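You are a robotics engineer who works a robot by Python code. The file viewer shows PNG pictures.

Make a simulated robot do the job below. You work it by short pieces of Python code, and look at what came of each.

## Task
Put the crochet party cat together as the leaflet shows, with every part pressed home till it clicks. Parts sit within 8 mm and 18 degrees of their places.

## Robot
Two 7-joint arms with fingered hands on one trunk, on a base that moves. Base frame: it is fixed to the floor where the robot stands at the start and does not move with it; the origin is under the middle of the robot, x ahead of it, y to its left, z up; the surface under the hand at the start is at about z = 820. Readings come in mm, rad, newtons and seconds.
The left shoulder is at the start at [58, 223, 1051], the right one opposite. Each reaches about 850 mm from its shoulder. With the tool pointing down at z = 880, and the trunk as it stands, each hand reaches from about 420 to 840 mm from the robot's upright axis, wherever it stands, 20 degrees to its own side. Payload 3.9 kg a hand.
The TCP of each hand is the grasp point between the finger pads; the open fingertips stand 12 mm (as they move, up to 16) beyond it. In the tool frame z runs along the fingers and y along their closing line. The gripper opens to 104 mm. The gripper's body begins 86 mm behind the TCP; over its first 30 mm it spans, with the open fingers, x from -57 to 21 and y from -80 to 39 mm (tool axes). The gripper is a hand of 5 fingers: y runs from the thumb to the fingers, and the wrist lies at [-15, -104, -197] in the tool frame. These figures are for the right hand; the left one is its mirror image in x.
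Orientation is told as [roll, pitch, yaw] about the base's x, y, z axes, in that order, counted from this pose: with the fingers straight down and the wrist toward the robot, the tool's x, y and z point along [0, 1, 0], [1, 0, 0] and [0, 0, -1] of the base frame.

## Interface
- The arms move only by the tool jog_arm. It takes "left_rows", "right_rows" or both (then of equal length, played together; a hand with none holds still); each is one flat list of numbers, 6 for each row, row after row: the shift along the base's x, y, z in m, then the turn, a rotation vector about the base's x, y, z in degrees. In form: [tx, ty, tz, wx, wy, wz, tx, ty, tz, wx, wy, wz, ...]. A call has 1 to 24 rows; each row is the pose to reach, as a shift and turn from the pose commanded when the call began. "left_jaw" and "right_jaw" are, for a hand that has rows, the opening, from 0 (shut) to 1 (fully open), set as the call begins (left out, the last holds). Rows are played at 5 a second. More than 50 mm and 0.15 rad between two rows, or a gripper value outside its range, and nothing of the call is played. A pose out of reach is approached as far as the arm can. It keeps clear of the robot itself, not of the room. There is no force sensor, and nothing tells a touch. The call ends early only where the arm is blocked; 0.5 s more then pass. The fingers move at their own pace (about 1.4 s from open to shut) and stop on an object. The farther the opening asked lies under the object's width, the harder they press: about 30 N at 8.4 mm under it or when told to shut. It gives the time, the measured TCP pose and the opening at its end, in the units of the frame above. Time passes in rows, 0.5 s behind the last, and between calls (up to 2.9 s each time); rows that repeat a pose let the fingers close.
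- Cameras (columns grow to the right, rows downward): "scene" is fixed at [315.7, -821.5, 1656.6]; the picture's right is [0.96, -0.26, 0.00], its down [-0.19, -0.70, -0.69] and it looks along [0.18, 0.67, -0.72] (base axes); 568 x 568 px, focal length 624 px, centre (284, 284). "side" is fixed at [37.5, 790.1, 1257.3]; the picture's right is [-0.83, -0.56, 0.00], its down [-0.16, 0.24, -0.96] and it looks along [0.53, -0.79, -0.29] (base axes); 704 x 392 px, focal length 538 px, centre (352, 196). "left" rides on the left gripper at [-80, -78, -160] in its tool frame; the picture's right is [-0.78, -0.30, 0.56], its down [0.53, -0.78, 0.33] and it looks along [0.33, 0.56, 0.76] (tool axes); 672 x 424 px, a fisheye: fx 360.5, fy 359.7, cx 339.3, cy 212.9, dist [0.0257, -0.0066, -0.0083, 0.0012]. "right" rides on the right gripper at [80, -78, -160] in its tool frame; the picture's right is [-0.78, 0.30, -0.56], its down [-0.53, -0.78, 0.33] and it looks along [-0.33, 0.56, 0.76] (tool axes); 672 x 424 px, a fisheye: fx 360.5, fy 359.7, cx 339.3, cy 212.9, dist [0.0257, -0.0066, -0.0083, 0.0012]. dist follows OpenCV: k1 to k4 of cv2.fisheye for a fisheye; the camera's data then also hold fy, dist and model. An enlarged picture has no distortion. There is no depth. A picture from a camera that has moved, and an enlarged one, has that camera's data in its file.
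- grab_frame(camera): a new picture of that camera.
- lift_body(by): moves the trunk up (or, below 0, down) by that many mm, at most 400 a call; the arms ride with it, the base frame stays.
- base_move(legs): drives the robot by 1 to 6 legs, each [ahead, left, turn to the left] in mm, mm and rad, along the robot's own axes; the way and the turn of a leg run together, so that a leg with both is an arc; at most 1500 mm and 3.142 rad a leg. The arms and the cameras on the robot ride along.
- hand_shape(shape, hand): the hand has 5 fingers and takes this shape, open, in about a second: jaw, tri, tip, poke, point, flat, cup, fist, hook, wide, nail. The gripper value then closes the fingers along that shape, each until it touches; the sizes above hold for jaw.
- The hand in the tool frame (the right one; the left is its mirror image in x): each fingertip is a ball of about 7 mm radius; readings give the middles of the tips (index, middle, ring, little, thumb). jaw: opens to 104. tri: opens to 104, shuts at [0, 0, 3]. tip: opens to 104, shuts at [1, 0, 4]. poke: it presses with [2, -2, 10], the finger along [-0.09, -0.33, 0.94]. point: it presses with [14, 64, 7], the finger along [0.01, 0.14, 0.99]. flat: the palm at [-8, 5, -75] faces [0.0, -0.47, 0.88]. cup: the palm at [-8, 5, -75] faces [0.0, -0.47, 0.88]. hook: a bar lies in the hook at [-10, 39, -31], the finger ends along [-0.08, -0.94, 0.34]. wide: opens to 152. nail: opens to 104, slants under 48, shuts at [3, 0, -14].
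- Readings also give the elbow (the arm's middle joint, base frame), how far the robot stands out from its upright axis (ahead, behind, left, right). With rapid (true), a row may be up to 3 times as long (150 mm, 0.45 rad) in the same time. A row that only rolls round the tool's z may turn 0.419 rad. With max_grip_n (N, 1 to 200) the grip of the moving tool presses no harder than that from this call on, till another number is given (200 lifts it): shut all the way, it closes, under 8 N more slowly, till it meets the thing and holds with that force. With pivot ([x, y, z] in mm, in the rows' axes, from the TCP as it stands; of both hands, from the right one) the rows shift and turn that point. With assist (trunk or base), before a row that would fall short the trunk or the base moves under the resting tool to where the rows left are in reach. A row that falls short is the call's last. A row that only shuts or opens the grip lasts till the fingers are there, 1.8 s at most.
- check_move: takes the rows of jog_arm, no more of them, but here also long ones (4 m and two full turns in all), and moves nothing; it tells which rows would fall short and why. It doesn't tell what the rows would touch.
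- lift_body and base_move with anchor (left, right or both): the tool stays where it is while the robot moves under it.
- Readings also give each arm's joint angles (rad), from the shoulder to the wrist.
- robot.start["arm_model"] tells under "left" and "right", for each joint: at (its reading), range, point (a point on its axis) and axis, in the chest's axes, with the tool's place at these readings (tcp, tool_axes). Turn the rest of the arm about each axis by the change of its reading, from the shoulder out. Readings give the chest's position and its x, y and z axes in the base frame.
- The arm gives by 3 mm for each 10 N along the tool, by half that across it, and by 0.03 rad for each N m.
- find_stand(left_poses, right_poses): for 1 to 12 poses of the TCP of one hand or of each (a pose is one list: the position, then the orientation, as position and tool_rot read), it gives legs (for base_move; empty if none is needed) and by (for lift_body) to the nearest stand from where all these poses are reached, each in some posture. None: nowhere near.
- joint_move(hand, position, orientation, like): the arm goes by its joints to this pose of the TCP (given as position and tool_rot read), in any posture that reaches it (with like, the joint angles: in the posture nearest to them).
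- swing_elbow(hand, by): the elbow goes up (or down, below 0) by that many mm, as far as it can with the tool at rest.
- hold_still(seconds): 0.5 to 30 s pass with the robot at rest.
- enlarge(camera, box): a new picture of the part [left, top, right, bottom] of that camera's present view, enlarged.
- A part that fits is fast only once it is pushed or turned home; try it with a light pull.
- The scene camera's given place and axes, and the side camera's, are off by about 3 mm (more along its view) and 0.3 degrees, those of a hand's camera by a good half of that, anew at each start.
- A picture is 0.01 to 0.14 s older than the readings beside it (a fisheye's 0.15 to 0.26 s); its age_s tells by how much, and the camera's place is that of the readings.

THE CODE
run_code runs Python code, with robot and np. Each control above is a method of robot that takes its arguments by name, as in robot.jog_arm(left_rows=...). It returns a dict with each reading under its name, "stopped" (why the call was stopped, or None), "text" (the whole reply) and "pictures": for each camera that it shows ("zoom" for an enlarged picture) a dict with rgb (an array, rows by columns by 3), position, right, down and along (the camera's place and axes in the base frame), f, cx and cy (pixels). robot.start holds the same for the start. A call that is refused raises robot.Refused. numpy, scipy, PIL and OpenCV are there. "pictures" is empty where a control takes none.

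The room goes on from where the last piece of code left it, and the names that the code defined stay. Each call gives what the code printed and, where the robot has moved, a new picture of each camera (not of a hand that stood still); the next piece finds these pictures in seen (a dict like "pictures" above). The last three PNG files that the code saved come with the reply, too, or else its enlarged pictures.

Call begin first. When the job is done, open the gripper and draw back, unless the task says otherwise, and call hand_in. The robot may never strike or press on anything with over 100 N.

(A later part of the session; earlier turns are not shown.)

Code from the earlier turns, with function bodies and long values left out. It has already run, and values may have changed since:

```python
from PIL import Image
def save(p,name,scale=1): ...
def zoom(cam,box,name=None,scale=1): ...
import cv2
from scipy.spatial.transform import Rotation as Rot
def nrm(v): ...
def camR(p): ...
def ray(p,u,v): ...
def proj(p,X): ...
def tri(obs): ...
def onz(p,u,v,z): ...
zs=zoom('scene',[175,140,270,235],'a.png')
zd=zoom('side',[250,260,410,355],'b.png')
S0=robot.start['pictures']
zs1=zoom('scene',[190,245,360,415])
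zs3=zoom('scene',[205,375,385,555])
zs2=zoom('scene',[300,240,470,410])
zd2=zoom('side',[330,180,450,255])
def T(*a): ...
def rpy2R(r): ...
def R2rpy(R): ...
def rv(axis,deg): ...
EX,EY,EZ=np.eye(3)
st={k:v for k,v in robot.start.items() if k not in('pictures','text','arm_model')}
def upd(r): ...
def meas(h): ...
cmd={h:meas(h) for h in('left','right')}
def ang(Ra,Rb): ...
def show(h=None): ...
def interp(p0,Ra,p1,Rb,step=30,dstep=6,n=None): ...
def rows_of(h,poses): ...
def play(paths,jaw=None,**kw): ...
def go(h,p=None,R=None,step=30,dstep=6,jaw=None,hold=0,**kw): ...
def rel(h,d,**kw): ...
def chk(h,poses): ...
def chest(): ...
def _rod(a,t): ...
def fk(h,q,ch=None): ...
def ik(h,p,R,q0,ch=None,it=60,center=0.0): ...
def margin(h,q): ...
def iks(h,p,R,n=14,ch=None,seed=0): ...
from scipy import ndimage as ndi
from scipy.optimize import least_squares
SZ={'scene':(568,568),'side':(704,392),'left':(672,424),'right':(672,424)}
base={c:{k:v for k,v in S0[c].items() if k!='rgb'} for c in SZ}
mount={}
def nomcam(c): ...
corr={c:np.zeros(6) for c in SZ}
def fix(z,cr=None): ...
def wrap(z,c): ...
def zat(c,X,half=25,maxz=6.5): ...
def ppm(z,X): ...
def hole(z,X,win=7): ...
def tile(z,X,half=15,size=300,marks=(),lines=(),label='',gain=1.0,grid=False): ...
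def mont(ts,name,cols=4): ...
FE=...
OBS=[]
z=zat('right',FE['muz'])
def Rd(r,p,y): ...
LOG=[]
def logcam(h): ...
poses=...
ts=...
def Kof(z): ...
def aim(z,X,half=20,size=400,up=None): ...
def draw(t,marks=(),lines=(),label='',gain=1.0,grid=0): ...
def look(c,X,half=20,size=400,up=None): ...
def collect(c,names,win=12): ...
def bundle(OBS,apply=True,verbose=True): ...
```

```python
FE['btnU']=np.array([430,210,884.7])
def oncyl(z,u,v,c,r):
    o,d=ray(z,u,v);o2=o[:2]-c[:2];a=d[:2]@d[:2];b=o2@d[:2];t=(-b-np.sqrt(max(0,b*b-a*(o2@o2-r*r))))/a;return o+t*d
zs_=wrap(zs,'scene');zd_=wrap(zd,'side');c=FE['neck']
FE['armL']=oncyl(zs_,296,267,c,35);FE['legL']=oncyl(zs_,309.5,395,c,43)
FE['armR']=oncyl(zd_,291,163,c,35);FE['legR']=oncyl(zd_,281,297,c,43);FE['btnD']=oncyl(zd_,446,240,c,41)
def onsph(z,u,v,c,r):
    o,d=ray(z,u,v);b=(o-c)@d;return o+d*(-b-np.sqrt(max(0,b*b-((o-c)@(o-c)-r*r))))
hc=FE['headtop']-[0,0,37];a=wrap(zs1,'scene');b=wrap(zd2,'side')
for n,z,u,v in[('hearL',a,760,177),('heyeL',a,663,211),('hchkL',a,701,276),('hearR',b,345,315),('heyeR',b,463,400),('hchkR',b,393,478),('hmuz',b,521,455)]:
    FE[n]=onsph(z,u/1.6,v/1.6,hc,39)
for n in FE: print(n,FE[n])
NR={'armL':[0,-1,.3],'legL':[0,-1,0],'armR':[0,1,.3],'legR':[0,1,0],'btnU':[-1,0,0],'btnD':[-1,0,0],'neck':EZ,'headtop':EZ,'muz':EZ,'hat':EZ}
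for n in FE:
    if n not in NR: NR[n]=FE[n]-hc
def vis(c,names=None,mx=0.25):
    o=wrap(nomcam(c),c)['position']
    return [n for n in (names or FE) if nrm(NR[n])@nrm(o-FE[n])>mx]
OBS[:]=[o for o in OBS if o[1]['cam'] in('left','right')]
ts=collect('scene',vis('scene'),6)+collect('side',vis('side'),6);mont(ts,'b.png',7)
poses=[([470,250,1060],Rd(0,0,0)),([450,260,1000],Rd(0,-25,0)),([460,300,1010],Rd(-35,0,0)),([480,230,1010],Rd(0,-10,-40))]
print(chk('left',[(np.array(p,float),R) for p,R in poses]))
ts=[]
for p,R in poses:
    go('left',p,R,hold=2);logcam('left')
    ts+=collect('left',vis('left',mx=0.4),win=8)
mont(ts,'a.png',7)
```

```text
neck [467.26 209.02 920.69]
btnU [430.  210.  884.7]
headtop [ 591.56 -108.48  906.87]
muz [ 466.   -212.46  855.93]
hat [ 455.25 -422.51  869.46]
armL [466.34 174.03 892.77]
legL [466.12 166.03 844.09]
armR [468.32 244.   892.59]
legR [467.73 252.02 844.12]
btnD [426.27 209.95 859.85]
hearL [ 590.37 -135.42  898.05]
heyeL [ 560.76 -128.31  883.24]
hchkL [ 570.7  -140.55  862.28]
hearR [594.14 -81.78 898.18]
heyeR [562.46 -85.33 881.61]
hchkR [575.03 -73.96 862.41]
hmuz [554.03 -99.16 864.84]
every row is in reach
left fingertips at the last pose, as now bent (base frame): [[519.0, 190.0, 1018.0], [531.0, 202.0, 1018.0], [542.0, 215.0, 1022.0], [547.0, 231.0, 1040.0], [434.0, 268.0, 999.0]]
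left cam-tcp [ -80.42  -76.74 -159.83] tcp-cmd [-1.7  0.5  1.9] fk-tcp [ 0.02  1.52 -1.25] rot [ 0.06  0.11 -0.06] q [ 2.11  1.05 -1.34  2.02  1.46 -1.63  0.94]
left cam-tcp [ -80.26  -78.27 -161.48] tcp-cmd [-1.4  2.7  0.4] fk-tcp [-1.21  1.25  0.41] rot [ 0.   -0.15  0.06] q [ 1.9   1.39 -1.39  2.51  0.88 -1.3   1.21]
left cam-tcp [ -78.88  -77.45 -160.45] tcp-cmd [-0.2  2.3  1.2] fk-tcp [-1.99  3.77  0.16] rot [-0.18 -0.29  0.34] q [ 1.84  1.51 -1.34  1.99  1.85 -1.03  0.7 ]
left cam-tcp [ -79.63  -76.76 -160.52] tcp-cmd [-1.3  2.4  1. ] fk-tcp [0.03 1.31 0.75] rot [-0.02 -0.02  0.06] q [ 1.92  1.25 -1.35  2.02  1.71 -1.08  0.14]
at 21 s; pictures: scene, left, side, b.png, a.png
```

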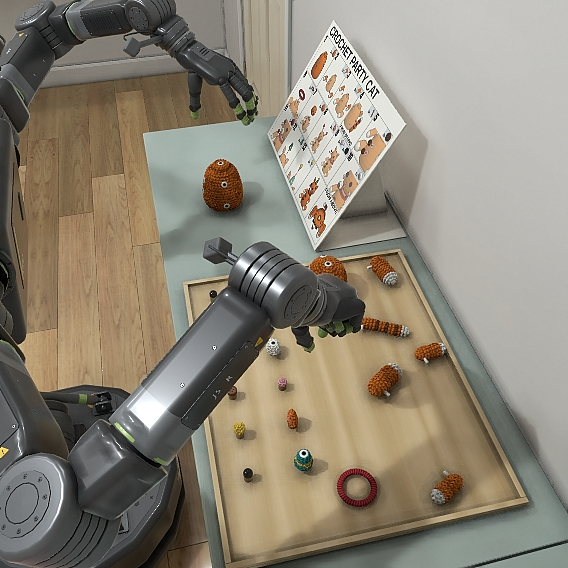

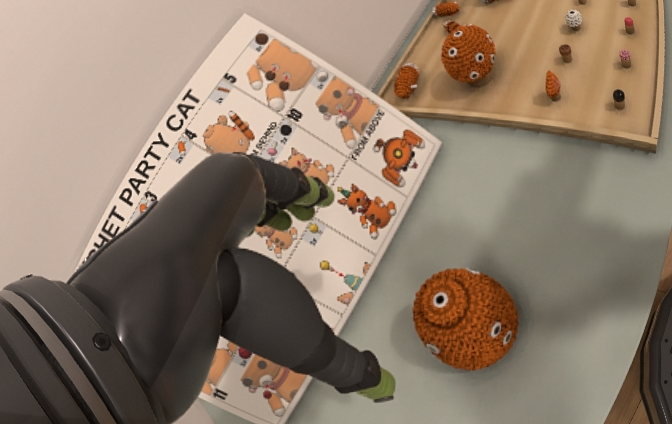

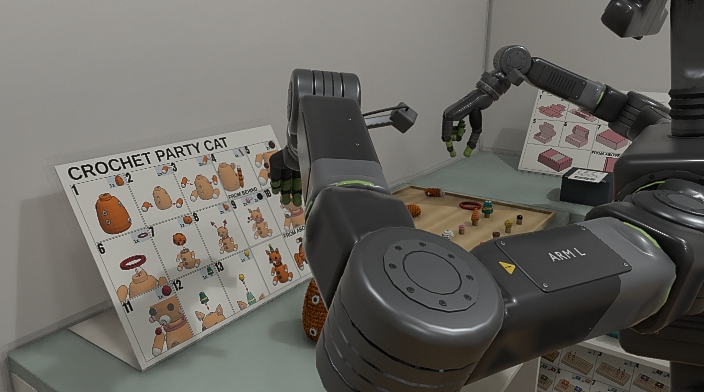

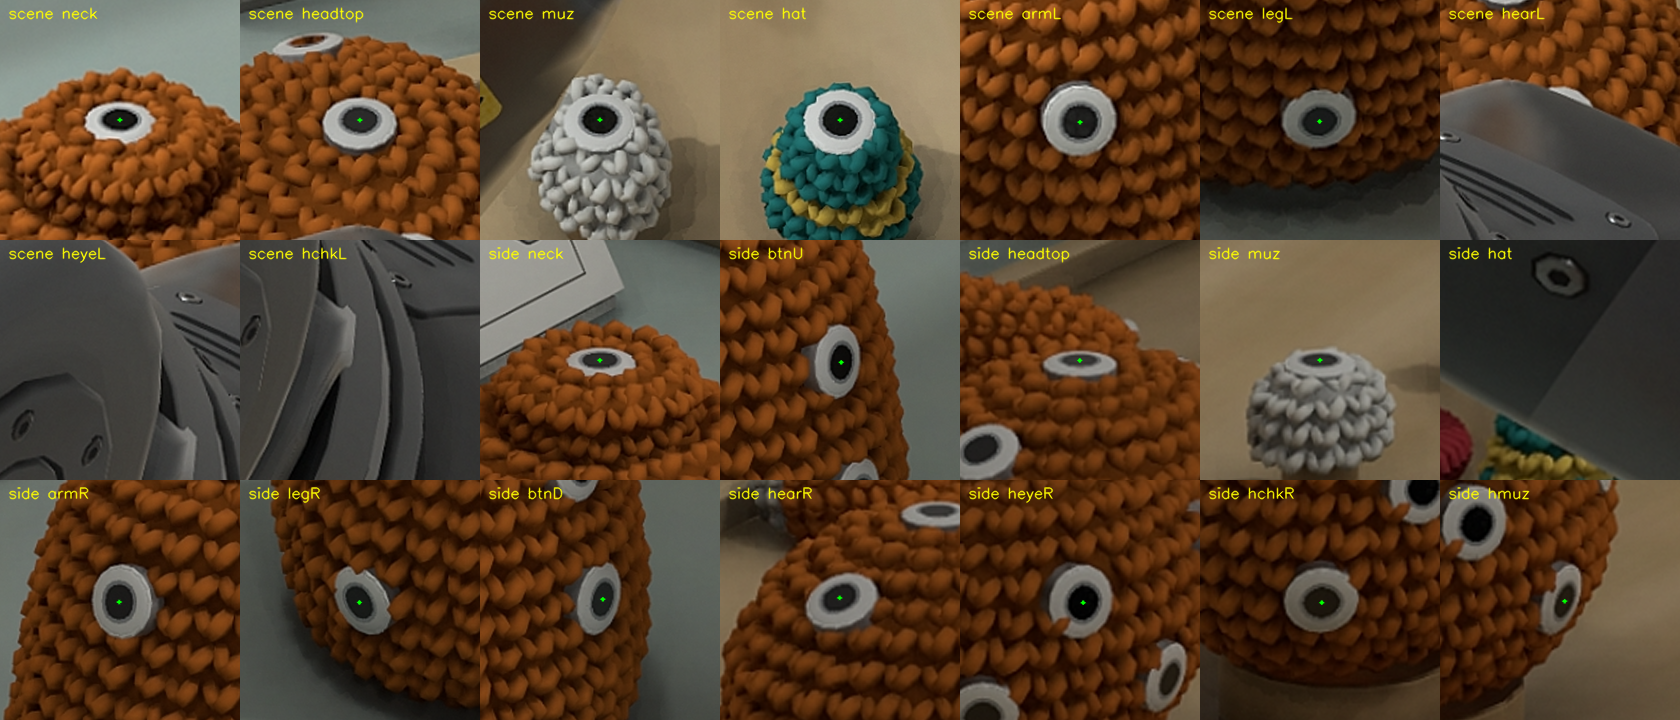

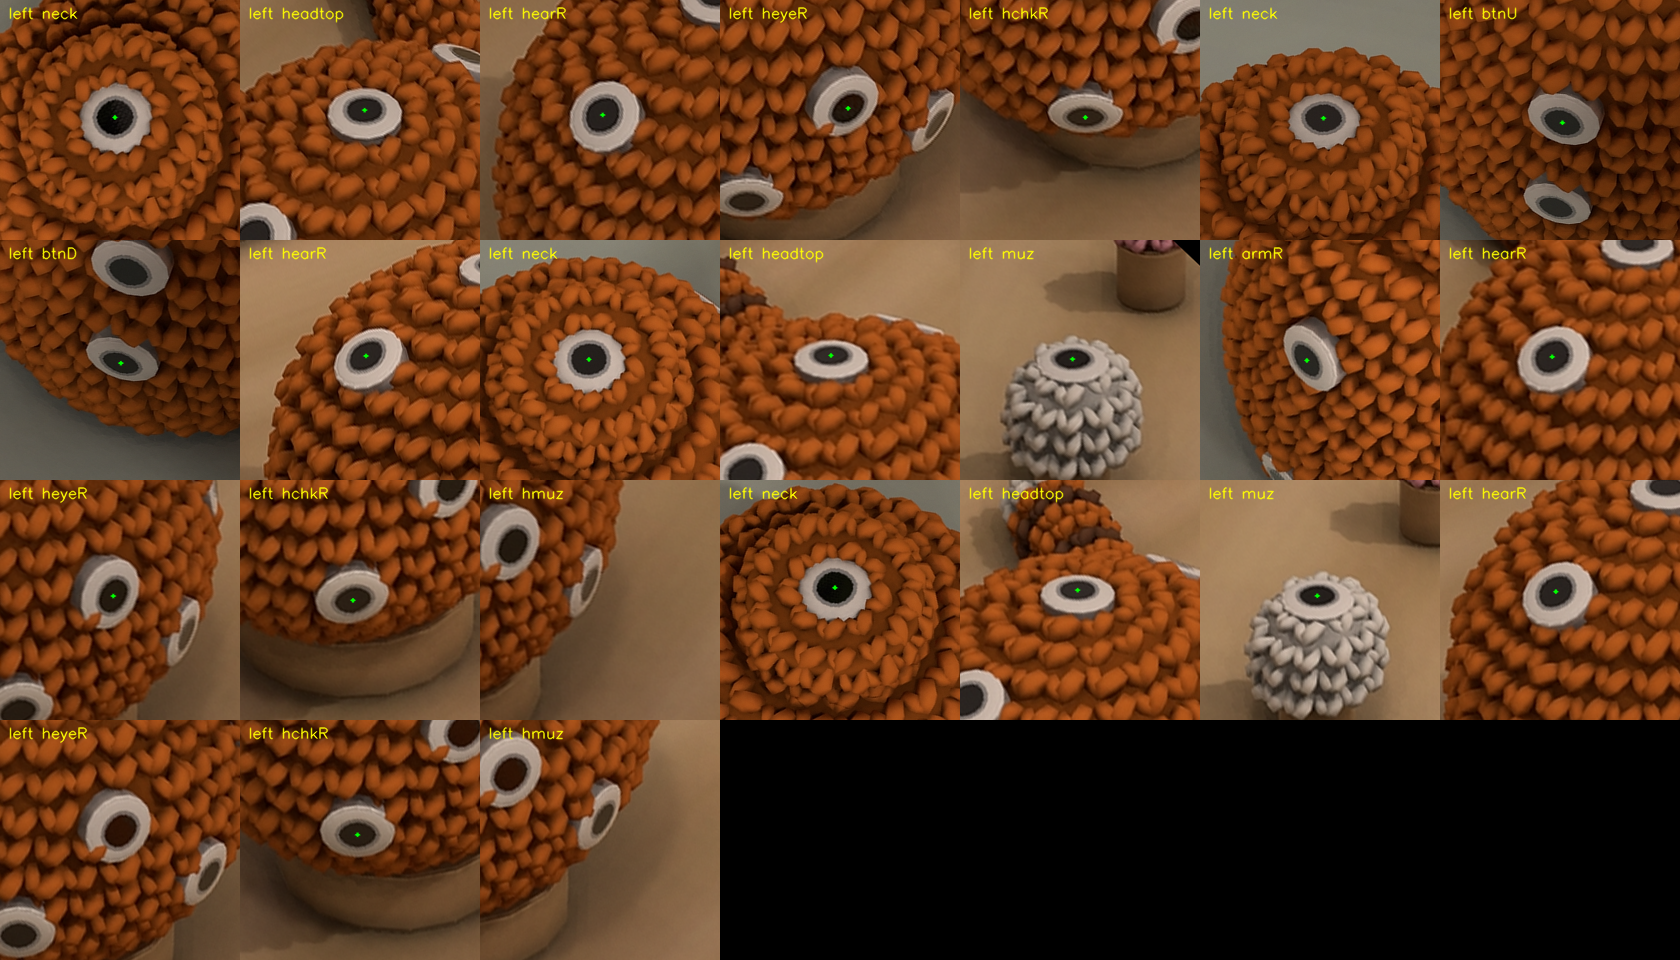

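```python
go('left',[470,420,1080],Rd(0,0,-20))
print(st['left_elbow'])
poses=[([500,-200,1010],Rd(0,-30,0)),([480,-100,1030],Rd(10,-10,20)),([470,90,1000],Rd(25,-10,40)),([440,130,990],Rd(10,-35,20))]
print(chk('right',[(np.array(p,float),R) for p,R in poses]))
ts=[]
for p,R in poses:
    go('right',p,R,hold=2);logcam('right')
    ts+=collect('right',vis('right',mx=0.4),win=8)
ts+=collect('scene',['hearL','heyeL','hchkL'],6)
mont(ts,'a.png',8)
```

```text
[138.7, 540.3, 1097.1]
every row is in reach
right fingertips at the last pose, as now bent (base frame): [[451.0, 136.0, 996.0], [417.0, 104.0, 1025.0], [418.0, 86.0, 1028.0], [419.0, 74.0, 1031.0], [428.0, 127.0, 979.0]]
right cam-tcp [  78.14  -78.63 -158.04] tcp-cmd [-0.8  0.9  2.8] fk-tcp [-1.29  0.6  -1.18] rot [-0.1   0.03 -0.11] q [ 1.82  1.07 -1.38  2.41  0.67 -1.44  1.35]
right cam-tcp [  78.58  -77.36 -159.86] tcp-cmd [-3.   0.3  1.9] fk-tcp [-0.2   1.    0.64] rot [ 0.09 -0.18  0.23] q [ 1.91  0.89 -1.28  2.13  1.33 -1.24  1.  ]
right cam-tcp [  80.09  -77.42 -162.94] tcp-cmd [-2.5  0.5 -1.3] fk-tcp [0.66 1.42 3.41] rot [-0.22  0.15 -0.25] q [ 1.73  0.46 -1.28  1.84  1.41 -0.97  0.85]
right cam-tcp [  78.1   -78.19 -162.03] tcp-cmd [-1.1  1.5  0.3] fk-tcp [-3.16  1.03  0.67] rot [-0.21  0.1   0.11] q [ 1.74  0.2  -1.49  2.2   0.38 -1.52  1.64]
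at 32 s; pictures: scene, right, left, side, a.png
```

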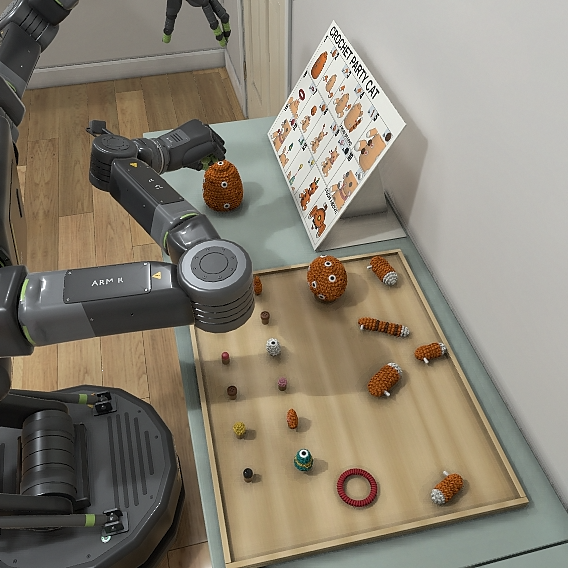

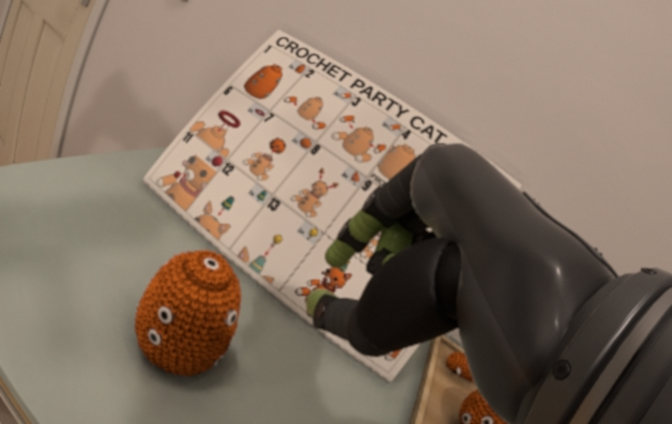

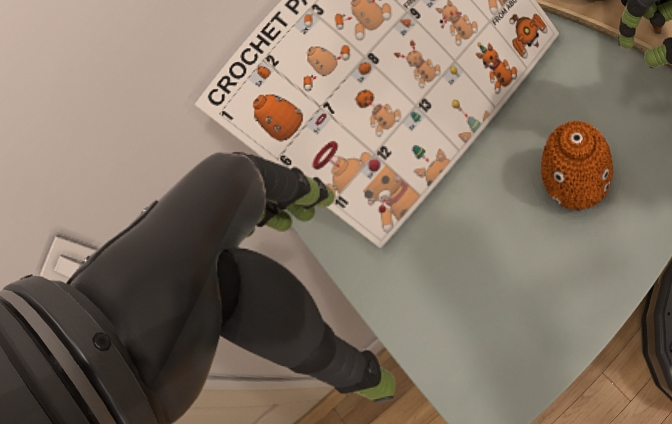

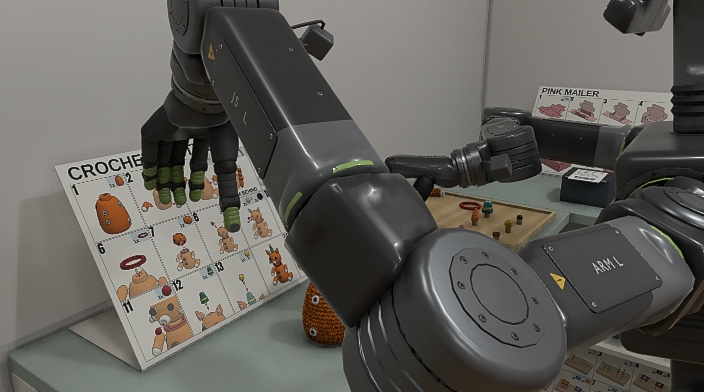

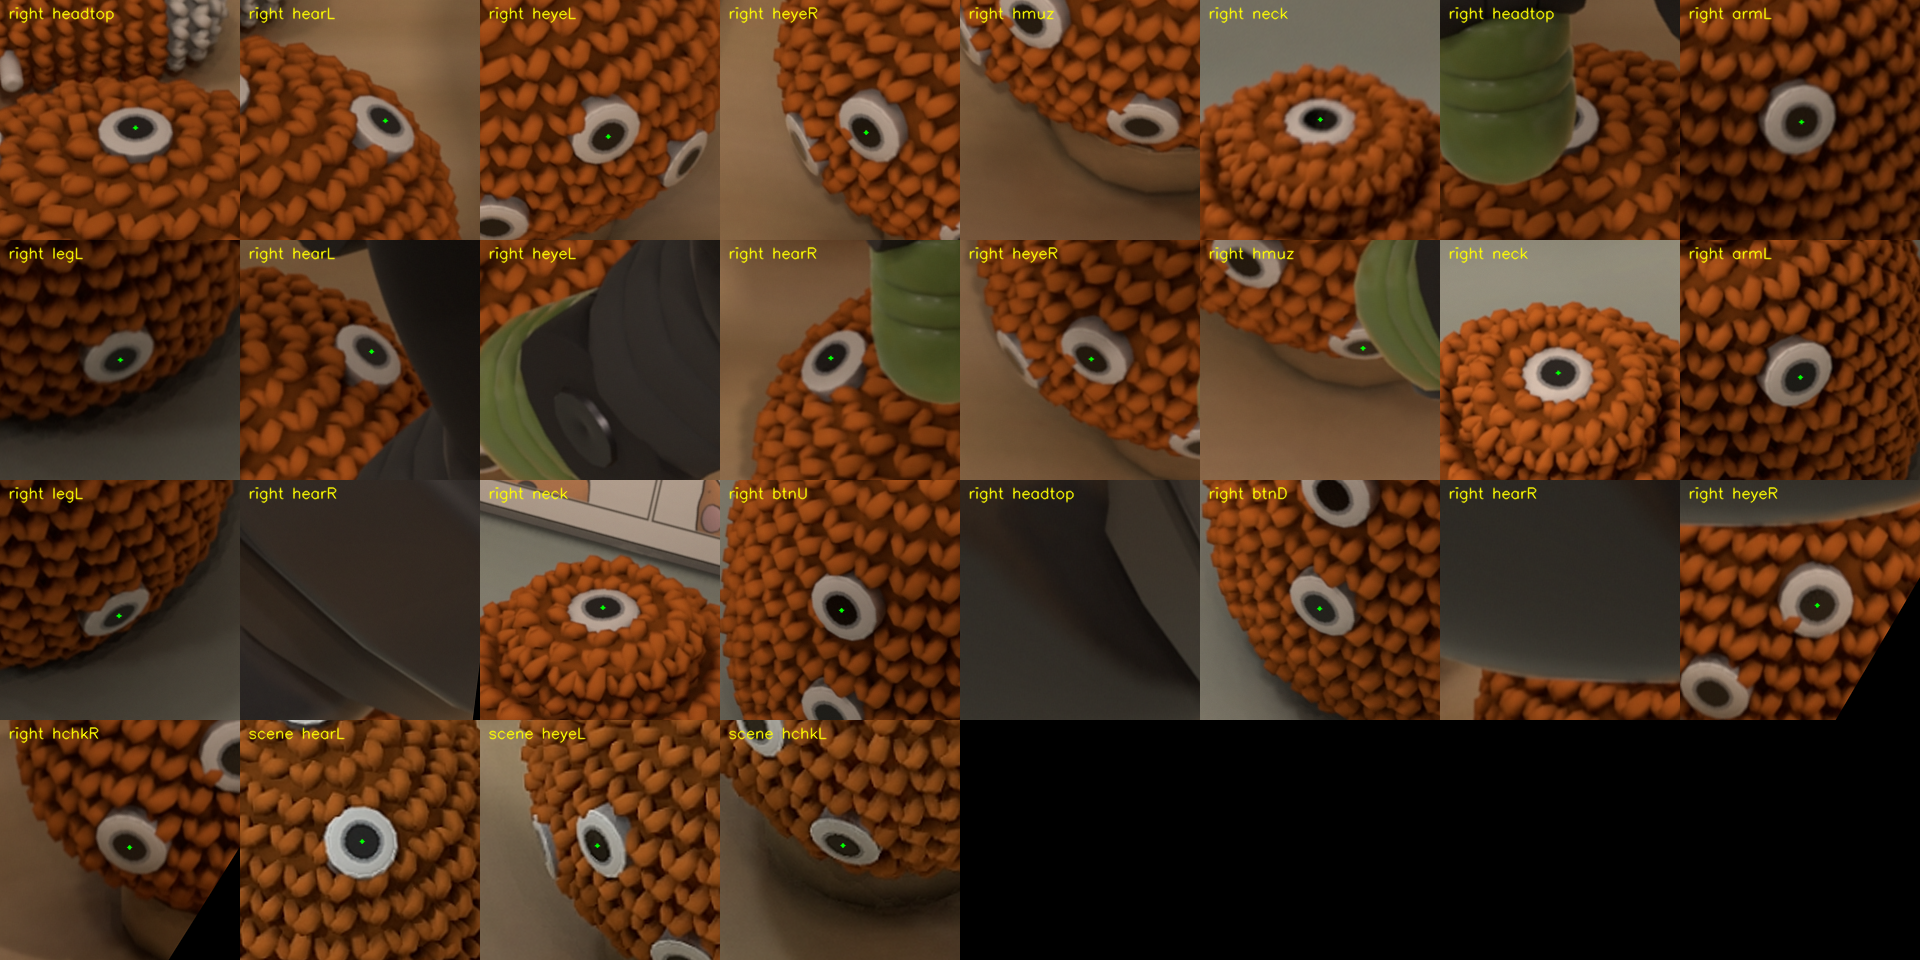

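```python
ts=collect('left',vis('left',mx=0.3),win=6)
def shotkey(z): return (z['cam'],tuple(np.round(z['p0'],1)))
def bundle(OBS,apply=True,sp=0.6,sr=1.2):
    names=sorted({o[0] for o in OBS});cams=list(SZ);shots=sorted({shotkey(o[1]) for o in OBS if o[1]['cam'] in mount})
    nf=24+3*len(names);U=np.array([1,1,1,.001,.001,.001]);F0=np.concatenate([FE[n] for n in names])
    def un(x): return {c:x[6*i:6*i+6]*U for i,c in enumerate(cams)},{n:x[24+3*i:27+3*i] for i,n in enumerate(names)},{s:x[nf+6*i:nf+6*i+6]*U for i,s in enumerate(shots)}
    pre=[]
    for n,z,u,v in OBS:
        d=z['N0']@nrm([(u-z['cx'])/z['f'],(v-z['cy'])/z['f'],1]);d=z['M'].T@d
        e1=nrm(np.cross(d,[0,1,0]));pre.append((np.stack([e1,np.cross(d,e1)]),shotkey(z)))
    def res(x,raw=False):
        cr,F,sh=un(x);r=[];cache={}
        for (n,z,u,v),(E,k) in zip(OBS,pre):
            if k not in cache:
                c=cr[z['cam']]+sh.get(k,0);cache[k]=(c[:3],Rot.from_rotvec(c[3:]).as_matrix())
            t,Q=cache[k]
            r+=list(E@(Q.T@(z['M'].T@(F[n]-z['p0'])-t)))
        if raw: return np.array(r).reshape(-1,2)
        r=list(np.array(r)/0.12)
        for i,c in enumerate(cams): r+=list(x[6*i:6*i+6]/(np.array([3,3,5,5,5,5])*(1 if i<2 else 0.6)))
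        r+=list((x[24:nf]-F0)/10)+list(x[nf:]/np.tile([sp]*3+[sr]*3,len(shots)))
        return np.array(r)
    s=least_squares(res,np.r_[np.zeros(24),F0,np.zeros(6*len(shots))],loss='soft_l1',f_scale=2,max_nfev=40);cr,F,sh=un(s.x)
    sd=np.sqrt(np.diag(np.linalg.inv(s.jac.T@s.jac)))
    for i,c in enumerate(cams): print(c,cr[c][:3],np.degrees(cr[c][3:]),'sd',sd[6*i:6*i+3])
    for i,n in enumerate(names): print(n,F[n],'sd',sd[24+3*i:27+3*i])
    rr=res(s.x,True);print('rms',np.sqrt((rr**2).mean()),np.abs(rr).max())
    for k in shots: print(k[0],sh[k][:3],np.degrees(sh[k][3:]))
    if apply: corr.update(cr);FE.update(F)
    return sh
sh=bundle(OBS)
```

```text
scene [ 1.1   0.79 -8.89] [-0.08  0.14 -0.08] sd [1.64 1.78 1.66]
side [-1.38 -0.06 -0.3 ] [ 0.16 -0.04 -0.04] sd [1.18 1.24 1.56]
left [ 3.2  -2.54 -1.63] [ 0.18  0.16 -0.26] sd [0.75 0.79 0.82]
right [-0.84  1.56  2.11] [-0.2  -0.11  0.  ] sd [0.76 0.74 0.72]
armL [467.19 172.55 893.02] sd [0.68 0.74 0.82]
armR [469.11 243.44 892.73] sd [0.69 0.69 0.75]
btnD [426.63 209.11 860.58] sd [0.66 0.69 0.76]
btnU [430.74 209.05 884.63] sd [0.66 0.68 0.74]
hat [ 456.69 -423.08  869.7 ] sd [0.78 0.88 0.95]
hchkL [ 572.19 -141.76  861.72] sd [2.47 6.36 7.41]
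hchkR [575.29 -74.25 862.93] sd [0.69 0.72 0.8 ]
headtop [ 592.58 -109.38  907.51] sd [0.68 0.69 0.76]
hearL [ 591.14 -137.98  900.04] sd [0.7  0.71 0.8 ]
hearR [594.07 -80.99 899.83] sd [0.69 0.69 0.77]
heyeL [ 561.8  -128.04  881.35] sd [0.69 0.7  0.8 ]
heyeR [563.93 -88.02 881.13] sd [0.67 0.68 0.77]
hmuz [ 558.44 -107.34  862.29] sd [0.69 0.71 0.81]
legL [467.01 165.27 844.  ] sd [0.7  0.75 0.86]
legR [468.11 251.9  844.66] sd [5.38 6.73 5.18]
muz [ 467.2  -213.36  856.56] sd [0.68 0.71 0.85]
neck [468.21 208.16 920.94] sd [0.65 0.67 0.71]
rms 0.0265930843615074 0.06770339312942587
left [-0.87  0.3   0.17] [-0.   -0.04  0.01]
left [ 0.1   0.27 -0.2 ] [-0.02  0.01 -0.07]
left [ 0.31 -0.87 -0.45] [ 0.06  0.04 -0.03]
left [-0.13 -0.45  0.02] [ 0.04 -0.01 -0.02]
left [ 0.38  0.51 -0.21] [-0.04  0.05  0.08]
left [ 0.36 -0.13  0.66] [-0.01 -0.02  0.01]
right [0.19 0.01 0.19] [-0.02  0.03  0.06]
right [ 0.03 -0.    0.32] [ 0.03 -0.01 -0.03]
right [-0.8  -1.45 -0.81] [ 0.05 -0.07  0.05]
right [ 0.16  0.72 -0.34] [-0.07 -0.    0.  ]
right [ 0.22 -0.62  0.31] [ 0.06  0.02 -0.  ]
right [0.1  0.54 0.66] [-0.04  0.02 -0.04]
right [ 0.09  0.03 -0.11] [ 0.01 -0.   -0.05]
right [-0.22  0.53 -0.17] [-0.05 -0.01  0.02]
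at 32 s; pictures: 176_zoom.png, 177_zoom.png
```

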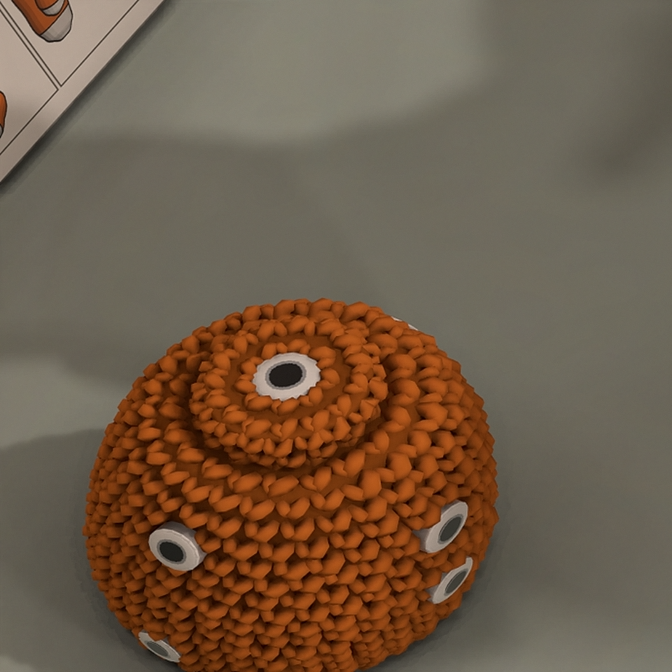

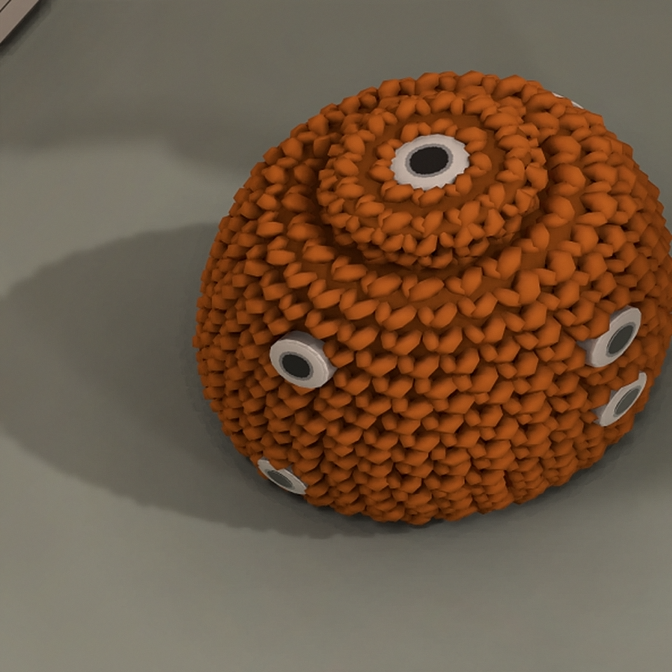

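```python
go('right',[470,-100,1060],Rd(0,-10,10))
go('right',[640,-400,1000],Rd(0,-10,0),hold=2);show('right')
LP={'leg1':[712,-84,841],'leg2':[623,-316,841],'arm1':[717,-284,838],'arm2':[640,-506,838],'tail':[662,-214,836]}
V={}
for n in LP:
    for c in('right','scene','side'):
        V[n,c]=look(c,LP[n],50,500,up=EZ)
mont([draw(V[n,c],label=n+' '+c,grid=50,gain=1.2) for n in('leg2','leg1') for c in('right','scene','side')],'a.png',3)
mont([draw(V[n,c],label=n+' '+c,grid=50,gain=1.2) for n in('arm1','tail') for c in('right','scene','side')],'b.png',3)
```

```text
right p [ 639.8 -401.4 1001. ] err [-0.2 -1.4  1. ] rerr [-0.23  0.2   0.25] gap 15.4 q [ 1.74  1.06 -1.21  1.44  1.24 -1.18  0.37]
at 37 s; pictures: scene, right, side, a.png, b.png
```

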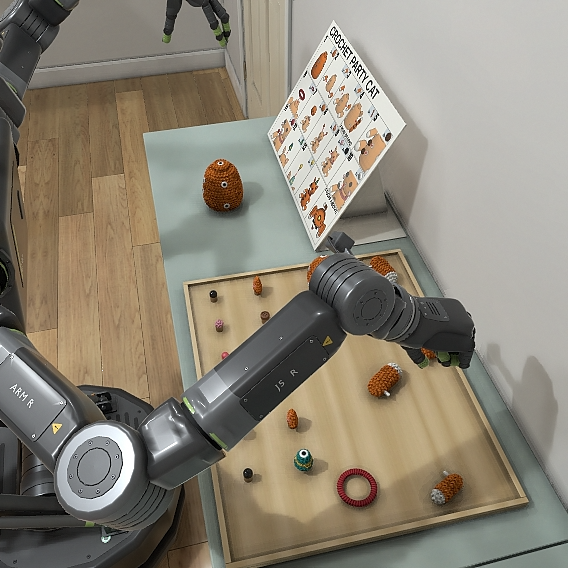

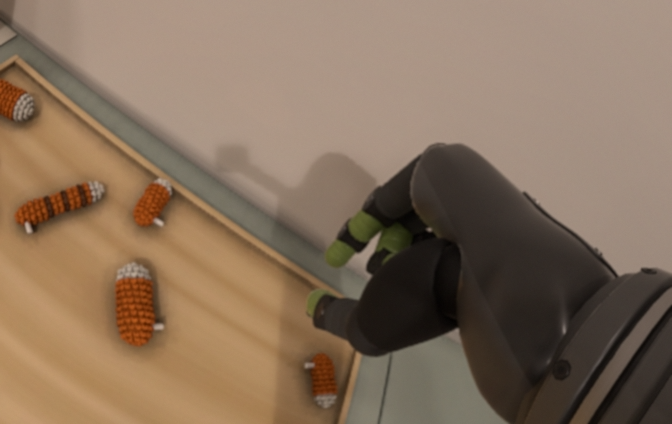

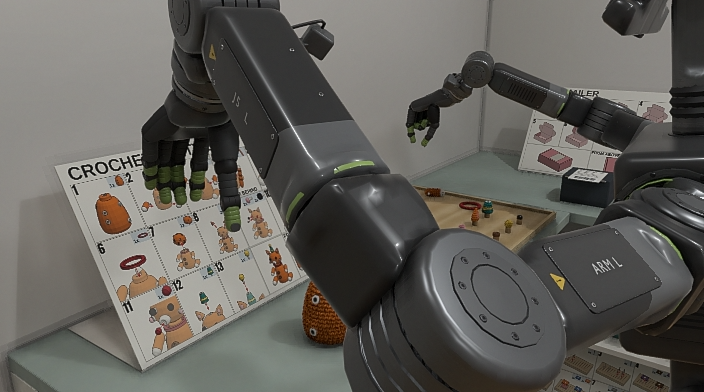

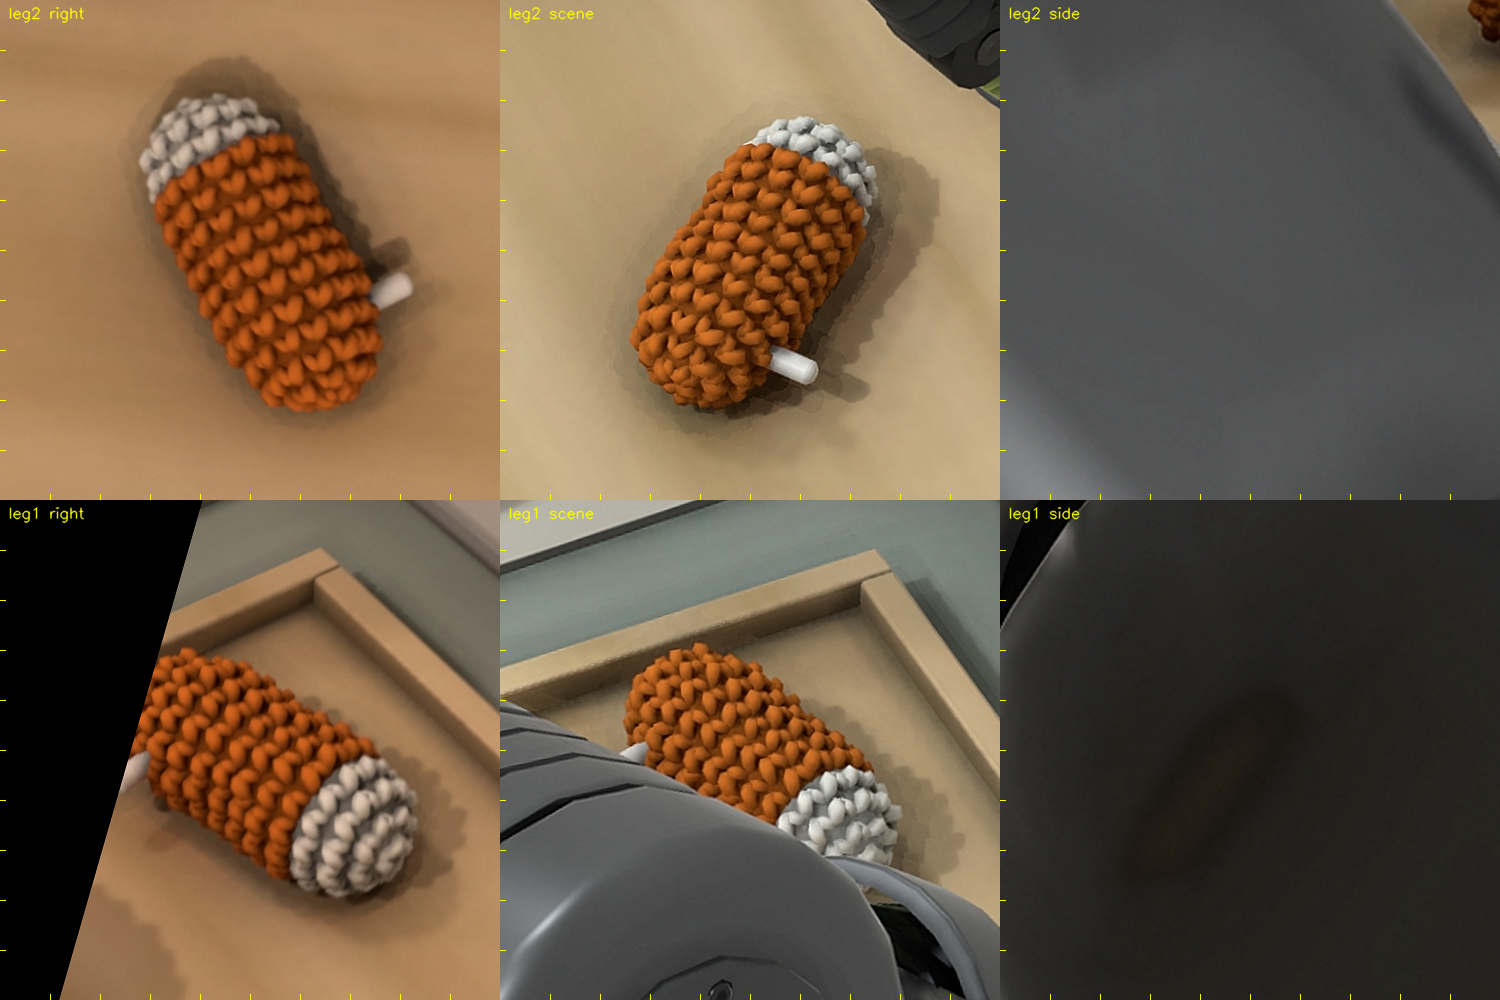

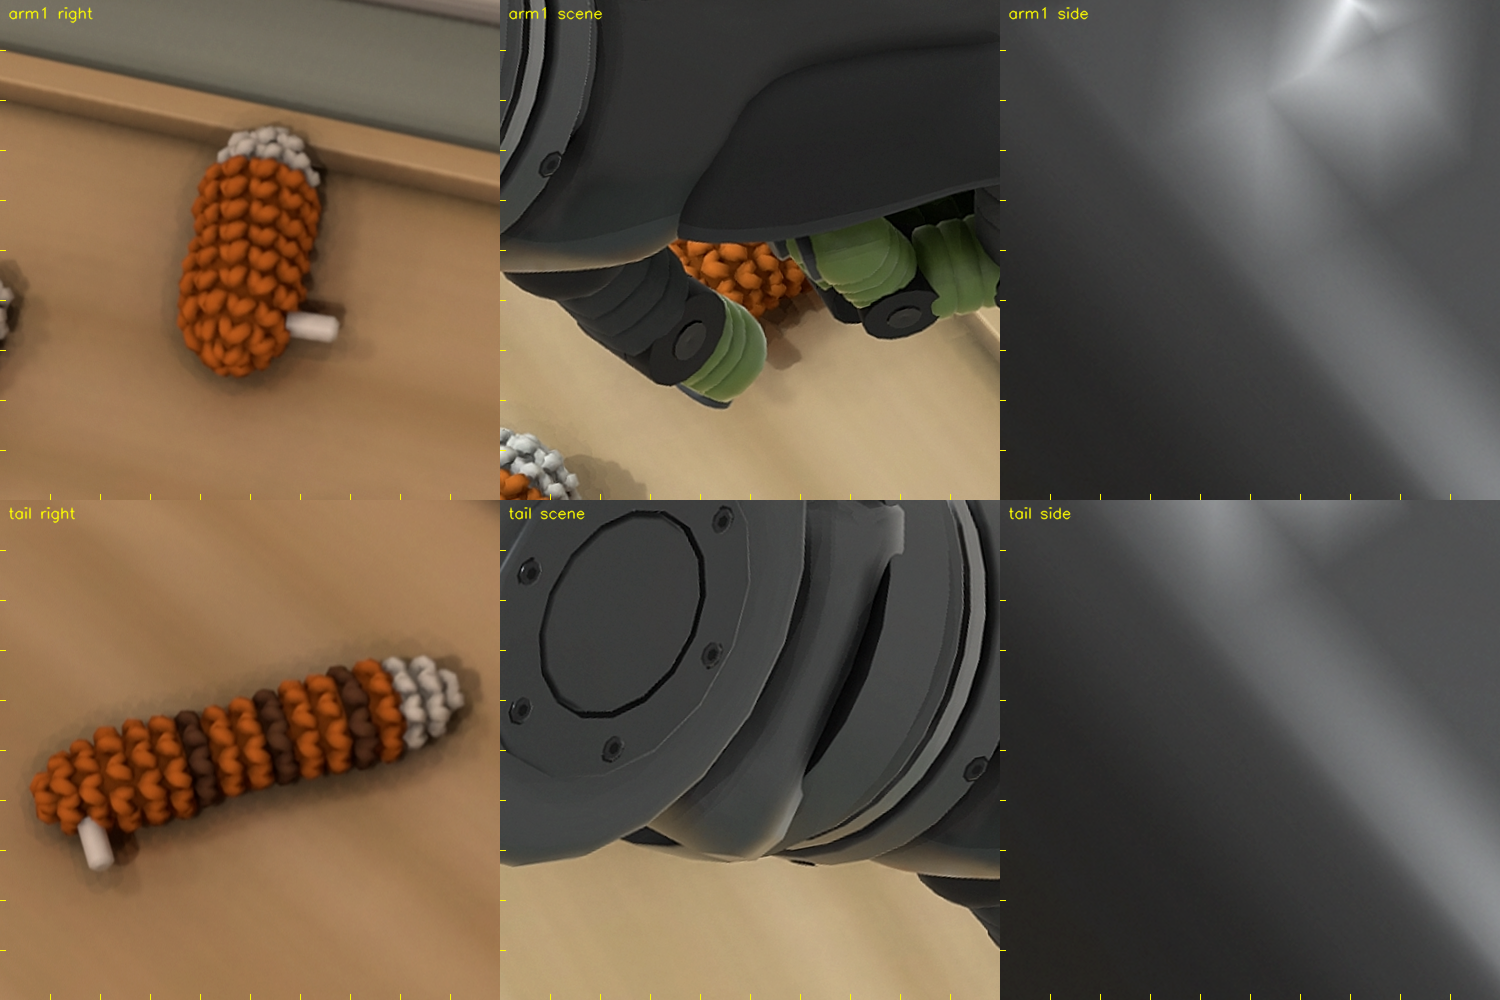

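```python
W2=wrap(zs2,'scene');W3=wrap(zd2,'side')
for n in('leg1','arm1','tail'): V[n,'scene']=aim(W2,LP[n],50,500,EZ)
V['leg2','side']=aim(W3,LP['leg2'],50,500,EZ);V['arm2','side']=aim(W3,LP['arm2'],50,500,EZ)
mont([draw(V[k],label=str(k),grid=50,gain=1.2) for k in[('leg1','scene'),('arm1','scene'),('tail','scene'),('arm2','right'),('arm2','scene'),('arm2','side')]],'a.png',3)
def T2(*a): 
    X,e=tri([(t,u%t['rgb'].shape[1],v%t['rgb'].shape[0]) for t,u,v in a]); 
    if e.max()>0.7: print('  tri resid',e)
    return X
a,b=V['leg2','right'],V['leg2','scene']
for n,p,q in[('hip',(303,337),(704,337)),('foot',(213,167),(803,190)),('pegtip',(409,284),(812,372)),('pegbase',(375,298),(772,357))]:
    print(n,T2((a,*p),(b,*q)))
```

```text
hip [ 606.07 -327.48  837.57]
foot [ 640.76 -307.31  838.83]
pegtip [ 617.91 -347.95  841.44]
  tri resid [0.71 0.71]
pegbase [ 613.67 -341.16  842.  ]
at 37 s; pictures: a.png
```

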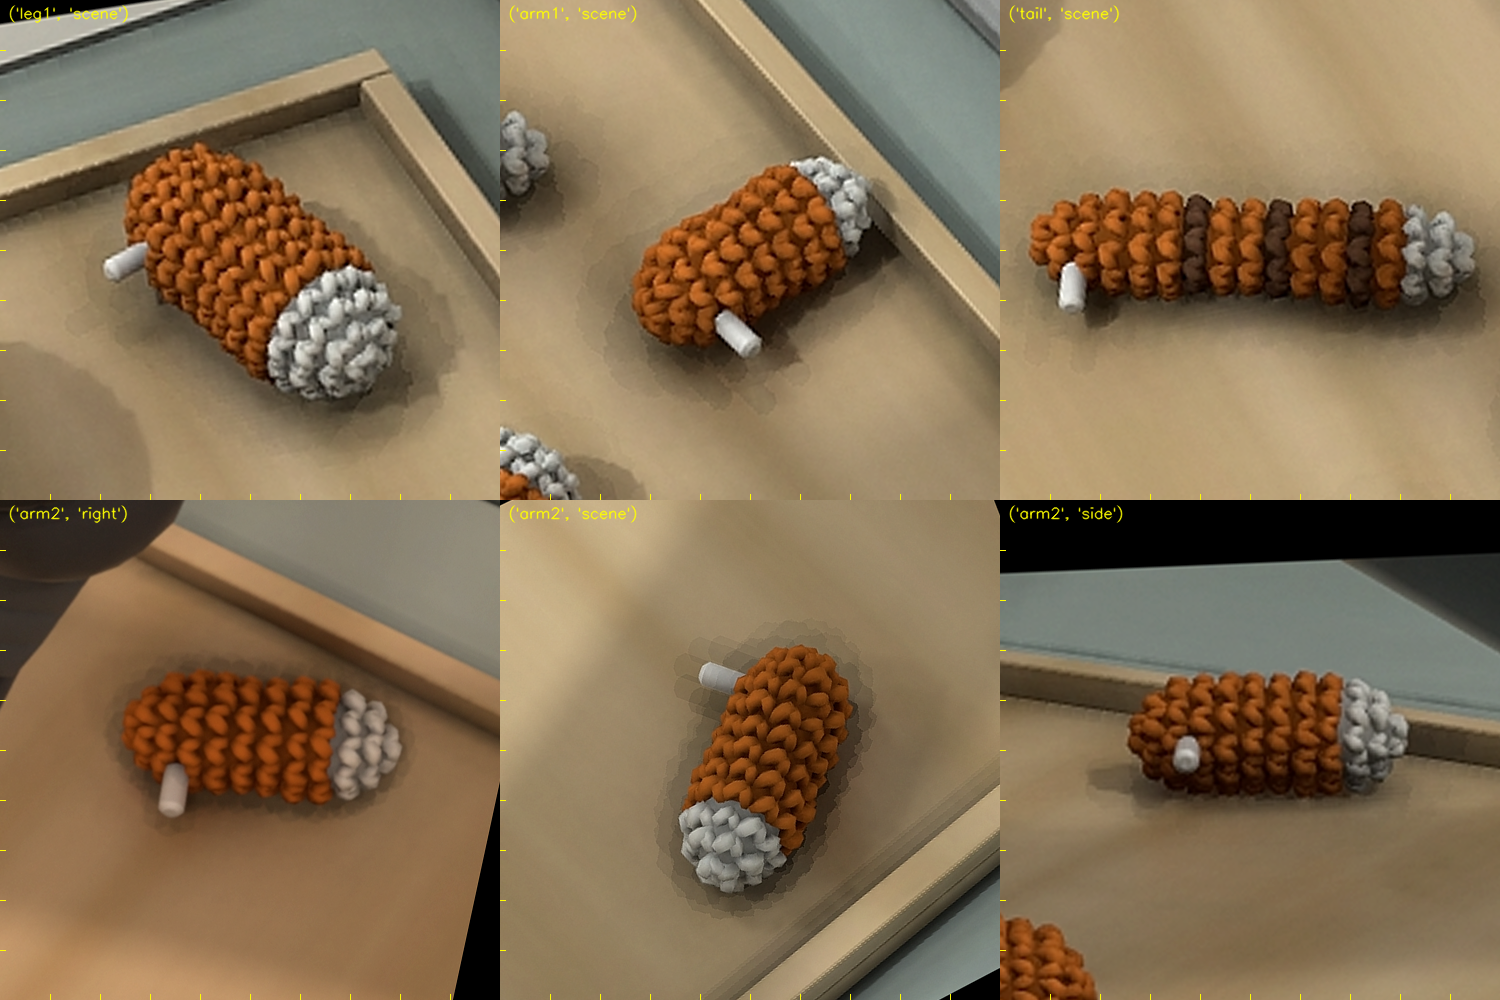

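```python
LM={'leg':dict(L=71,R=14.6,s=12,T=24),'arm':dict(L=56,R=12,s=10.5,T=21),'tail':dict(L=89,R=9.6,s=9,T=17.5)}
def kp(m,n): return {'tip':np.array([0,m['T'],0.]),'base':np.array([0,m['R']-1,0.]),'A':np.array([m['R']-m['s'],0,0.]),'B':np.array([m['L']-m['s']-m['R'],0,0.]),'end':np.array([m['L']-m['s'],0,0.]),'hip':np.array([-m['s'],0,0.])}[n]
def frame(ax,pg):
    ax=nrm(ax);pg=nrm(pg-(np.dot(pg,ax))*ax);return np.stack([ax,pg,np.cross(ax,pg)],1)
def fitlimb(m,obs,o0,F0,free=(),prior=None):
    """obs: (tile,name,u,v)"""
    def un(x):
        mm=dict(m);[mm.__setitem__(k,m[k]+x[6+i]) for i,k in enumerate(free)]
        return o0+x[:3],Rot.from_rotvec(x[3:6]/30).as_matrix()@F0,mm
    def res(x):
        o,F,mm=un(x);r=[]
        for t,n,u,v in obs:
            X=o+F@kp(mm,n);w=1 if n in('tip',) else 0.5
            r+=list(w*(proj(t,X)-[u%t['rgb'].shape[1],v%t['rgb'].shape[0]])/ppm(t,X))
        r+=list(x*0.003)
        if prior: r+=list(prior(o,F))
        return np.array(r)
    s=least_squares(res,np.zeros(6+len(free)));o,F,mm=un(s.x)
    print('o',o,'ax',F[:,0],'pg',F[:,1],'maxres %.2f'%np.abs(s.fun).max(),{k:round(mm[k],1) for k in free})
    return o,F
def circ(c,n,r,N=40):
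    n=nrm(n);a=nrm(np.cross(n,[0.3,0.5,0.81]));b=np.cross(n,a);t=np.linspace(0,2*np.pi,N+1)[:,None]
    return np.asarray(c)+r*(np.cos(t)*a+np.sin(t)*b)
G,Y,CY,MG,RD=(0,255,0),(255,255,0),(0,255,255),(255,0,255),(255,0,0)
def cyl(t,a,b,r,col,caps=True):
    a=np.asarray(a,float);b=np.asarray(b,float);s=nrm(np.cross(b-a,a-t['position']))*r
    o=[(np.array([a+s,b+s]),col),(np.array([a-s,b-s]),col)]
    if caps: o+=[(circ(b,b-a,r),col)]
    return o
def limblines(t,m,o,F,col=G):
    A,B=o+F@kp(m,'A'),o+F@kp(m,'B')
    return cyl(t,A,B,m['R'],col,False)+[(circ(A,A-t['position'],m['R']),col),(circ(B,B-t['position'],m['R']),col)]+cyl(t,o+F@kp(m,'base'),o+F@kp(m,'tip'),2.3,CY)
LB={}
a,b=V['leg2','right'],V['leg2','scene']
LB['leg2']=fitlimb(LM['leg'],[(a,'A',303,337),(b,'A',704,337),(a,'B',213,167),(b,'B',803,190),(a,'tip',409,284),(b,'tip',812,372)],np.array([606,-327,839.]),frame([.87,.5,0],[.5,-.87,0]),('L','s','T'))
a,b=V['leg1','right'],V['leg1','scene']
LB['leg1']=fitlimb(LM['leg'],[(b,'A',197,215),(a,'A',200,718),(b,'B',328,327),(a,'B',345,825),(b,'tip',109,271)],np.array([712,-60,839.]),frame([0,-1,0],[-1,0,0]),prior=lambda o,F:[F[2,0]*20,(F[2,1]-0.1)*3,(o[2]-838.5)*.3])
a,b,c=V['arm2','right'],V['arm2','scene'],V['arm2','side']
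LB['arm2']=fitlimb(LM['arm'],[(a,'A',183,728),(a,'B',342,744),(a,'tip',171,808),(b,'A',793,704),(b,'B',740,833),(b,'tip',702,674),(c,'A',1187,735),(c,'B',1347,737),(c,'tip',1187,760)],np.array([655,-495,836.]),frame([-.8,-.6,0],[-.6,.8,0]),('L','s','T'))
a,b=V['arm1','right'],V['arm1','scene']
LB['arm1']=fitlimb(LM['arm'],[(a,'A',238,315),(a,'B',262,185),(a,'tip',335,328),(b,'A',692,288),(b,'B',812,213),(b,'tip',753,348)],np.array([700,-285,836.]),frame([1,0,0],[0,-1,0]),('L','s','T'))
a,b=V['tail','right'],V['tail','scene']
LB['tail']=fitlimb(LM['tail'],[(a,'hip',33,797),(a,'end',461,690),(a,'tip',101,864),(b,'hip',1031,238),(b,'end',1473,257),(b,'tip',1072,307)],np.array([635,-195,834.]),frame([.8,-.6,0],[-.6,-.8,0]),('L','s','T'))
ts=[]
for n,c in[('leg2','right'),('leg2','scene'),('leg2','side'),('leg1','scene'),('arm2','side'),('arm1','right'),('tail','right'),('tail','scene')]:
    t=V[n,c];ts.append(draw(t,lines=limblines(t,LM[n[:-1] if n!='tail' else n],*LB[n]),label=n+c))
mont(ts,'a.png',4)
```

```text
o [ 606.13 -327.44  837.58] ax [0.86 0.5  0.03] pg [ 0.49 -0.86  0.16] maxres 0.28 {'L': np.float64(69.4), 's': np.float64(14.7), 'T': np.float64(24.0)}
o [710.4  -65.42 838.15] ax [ 0.14 -0.99  0.01] pg [-0.97 -0.14 -0.2 ] maxres 1.04 {}
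o [ 653.43 -504.52  839.15] ax [-0.91 -0.41 -0.01] pg [-0.41  0.91  0.03] maxres 1.19 {'L': np.float64(55.8), 's': np.float64(12.2), 'T': np.float64(19.6)}
o [ 702.34 -284.65  837.49] ax [ 1.    0.05 -0.01] pg [ 0.05 -1.   -0.02] maxres 0.17 {'L': np.float64(55.0), 's': np.float64(12.1), 'T': np.float64(19.2)}
o [ 635.65 -192.47  832.4 ] ax [ 0.81 -0.58  0.06] pg [-0.58 -0.81  0.02] maxres 0.12 {'L': np.float64(89.2), 's': np.float64(10.4), 'T': np.float64(18.1)}
at 37 s; pictures: a.png
```

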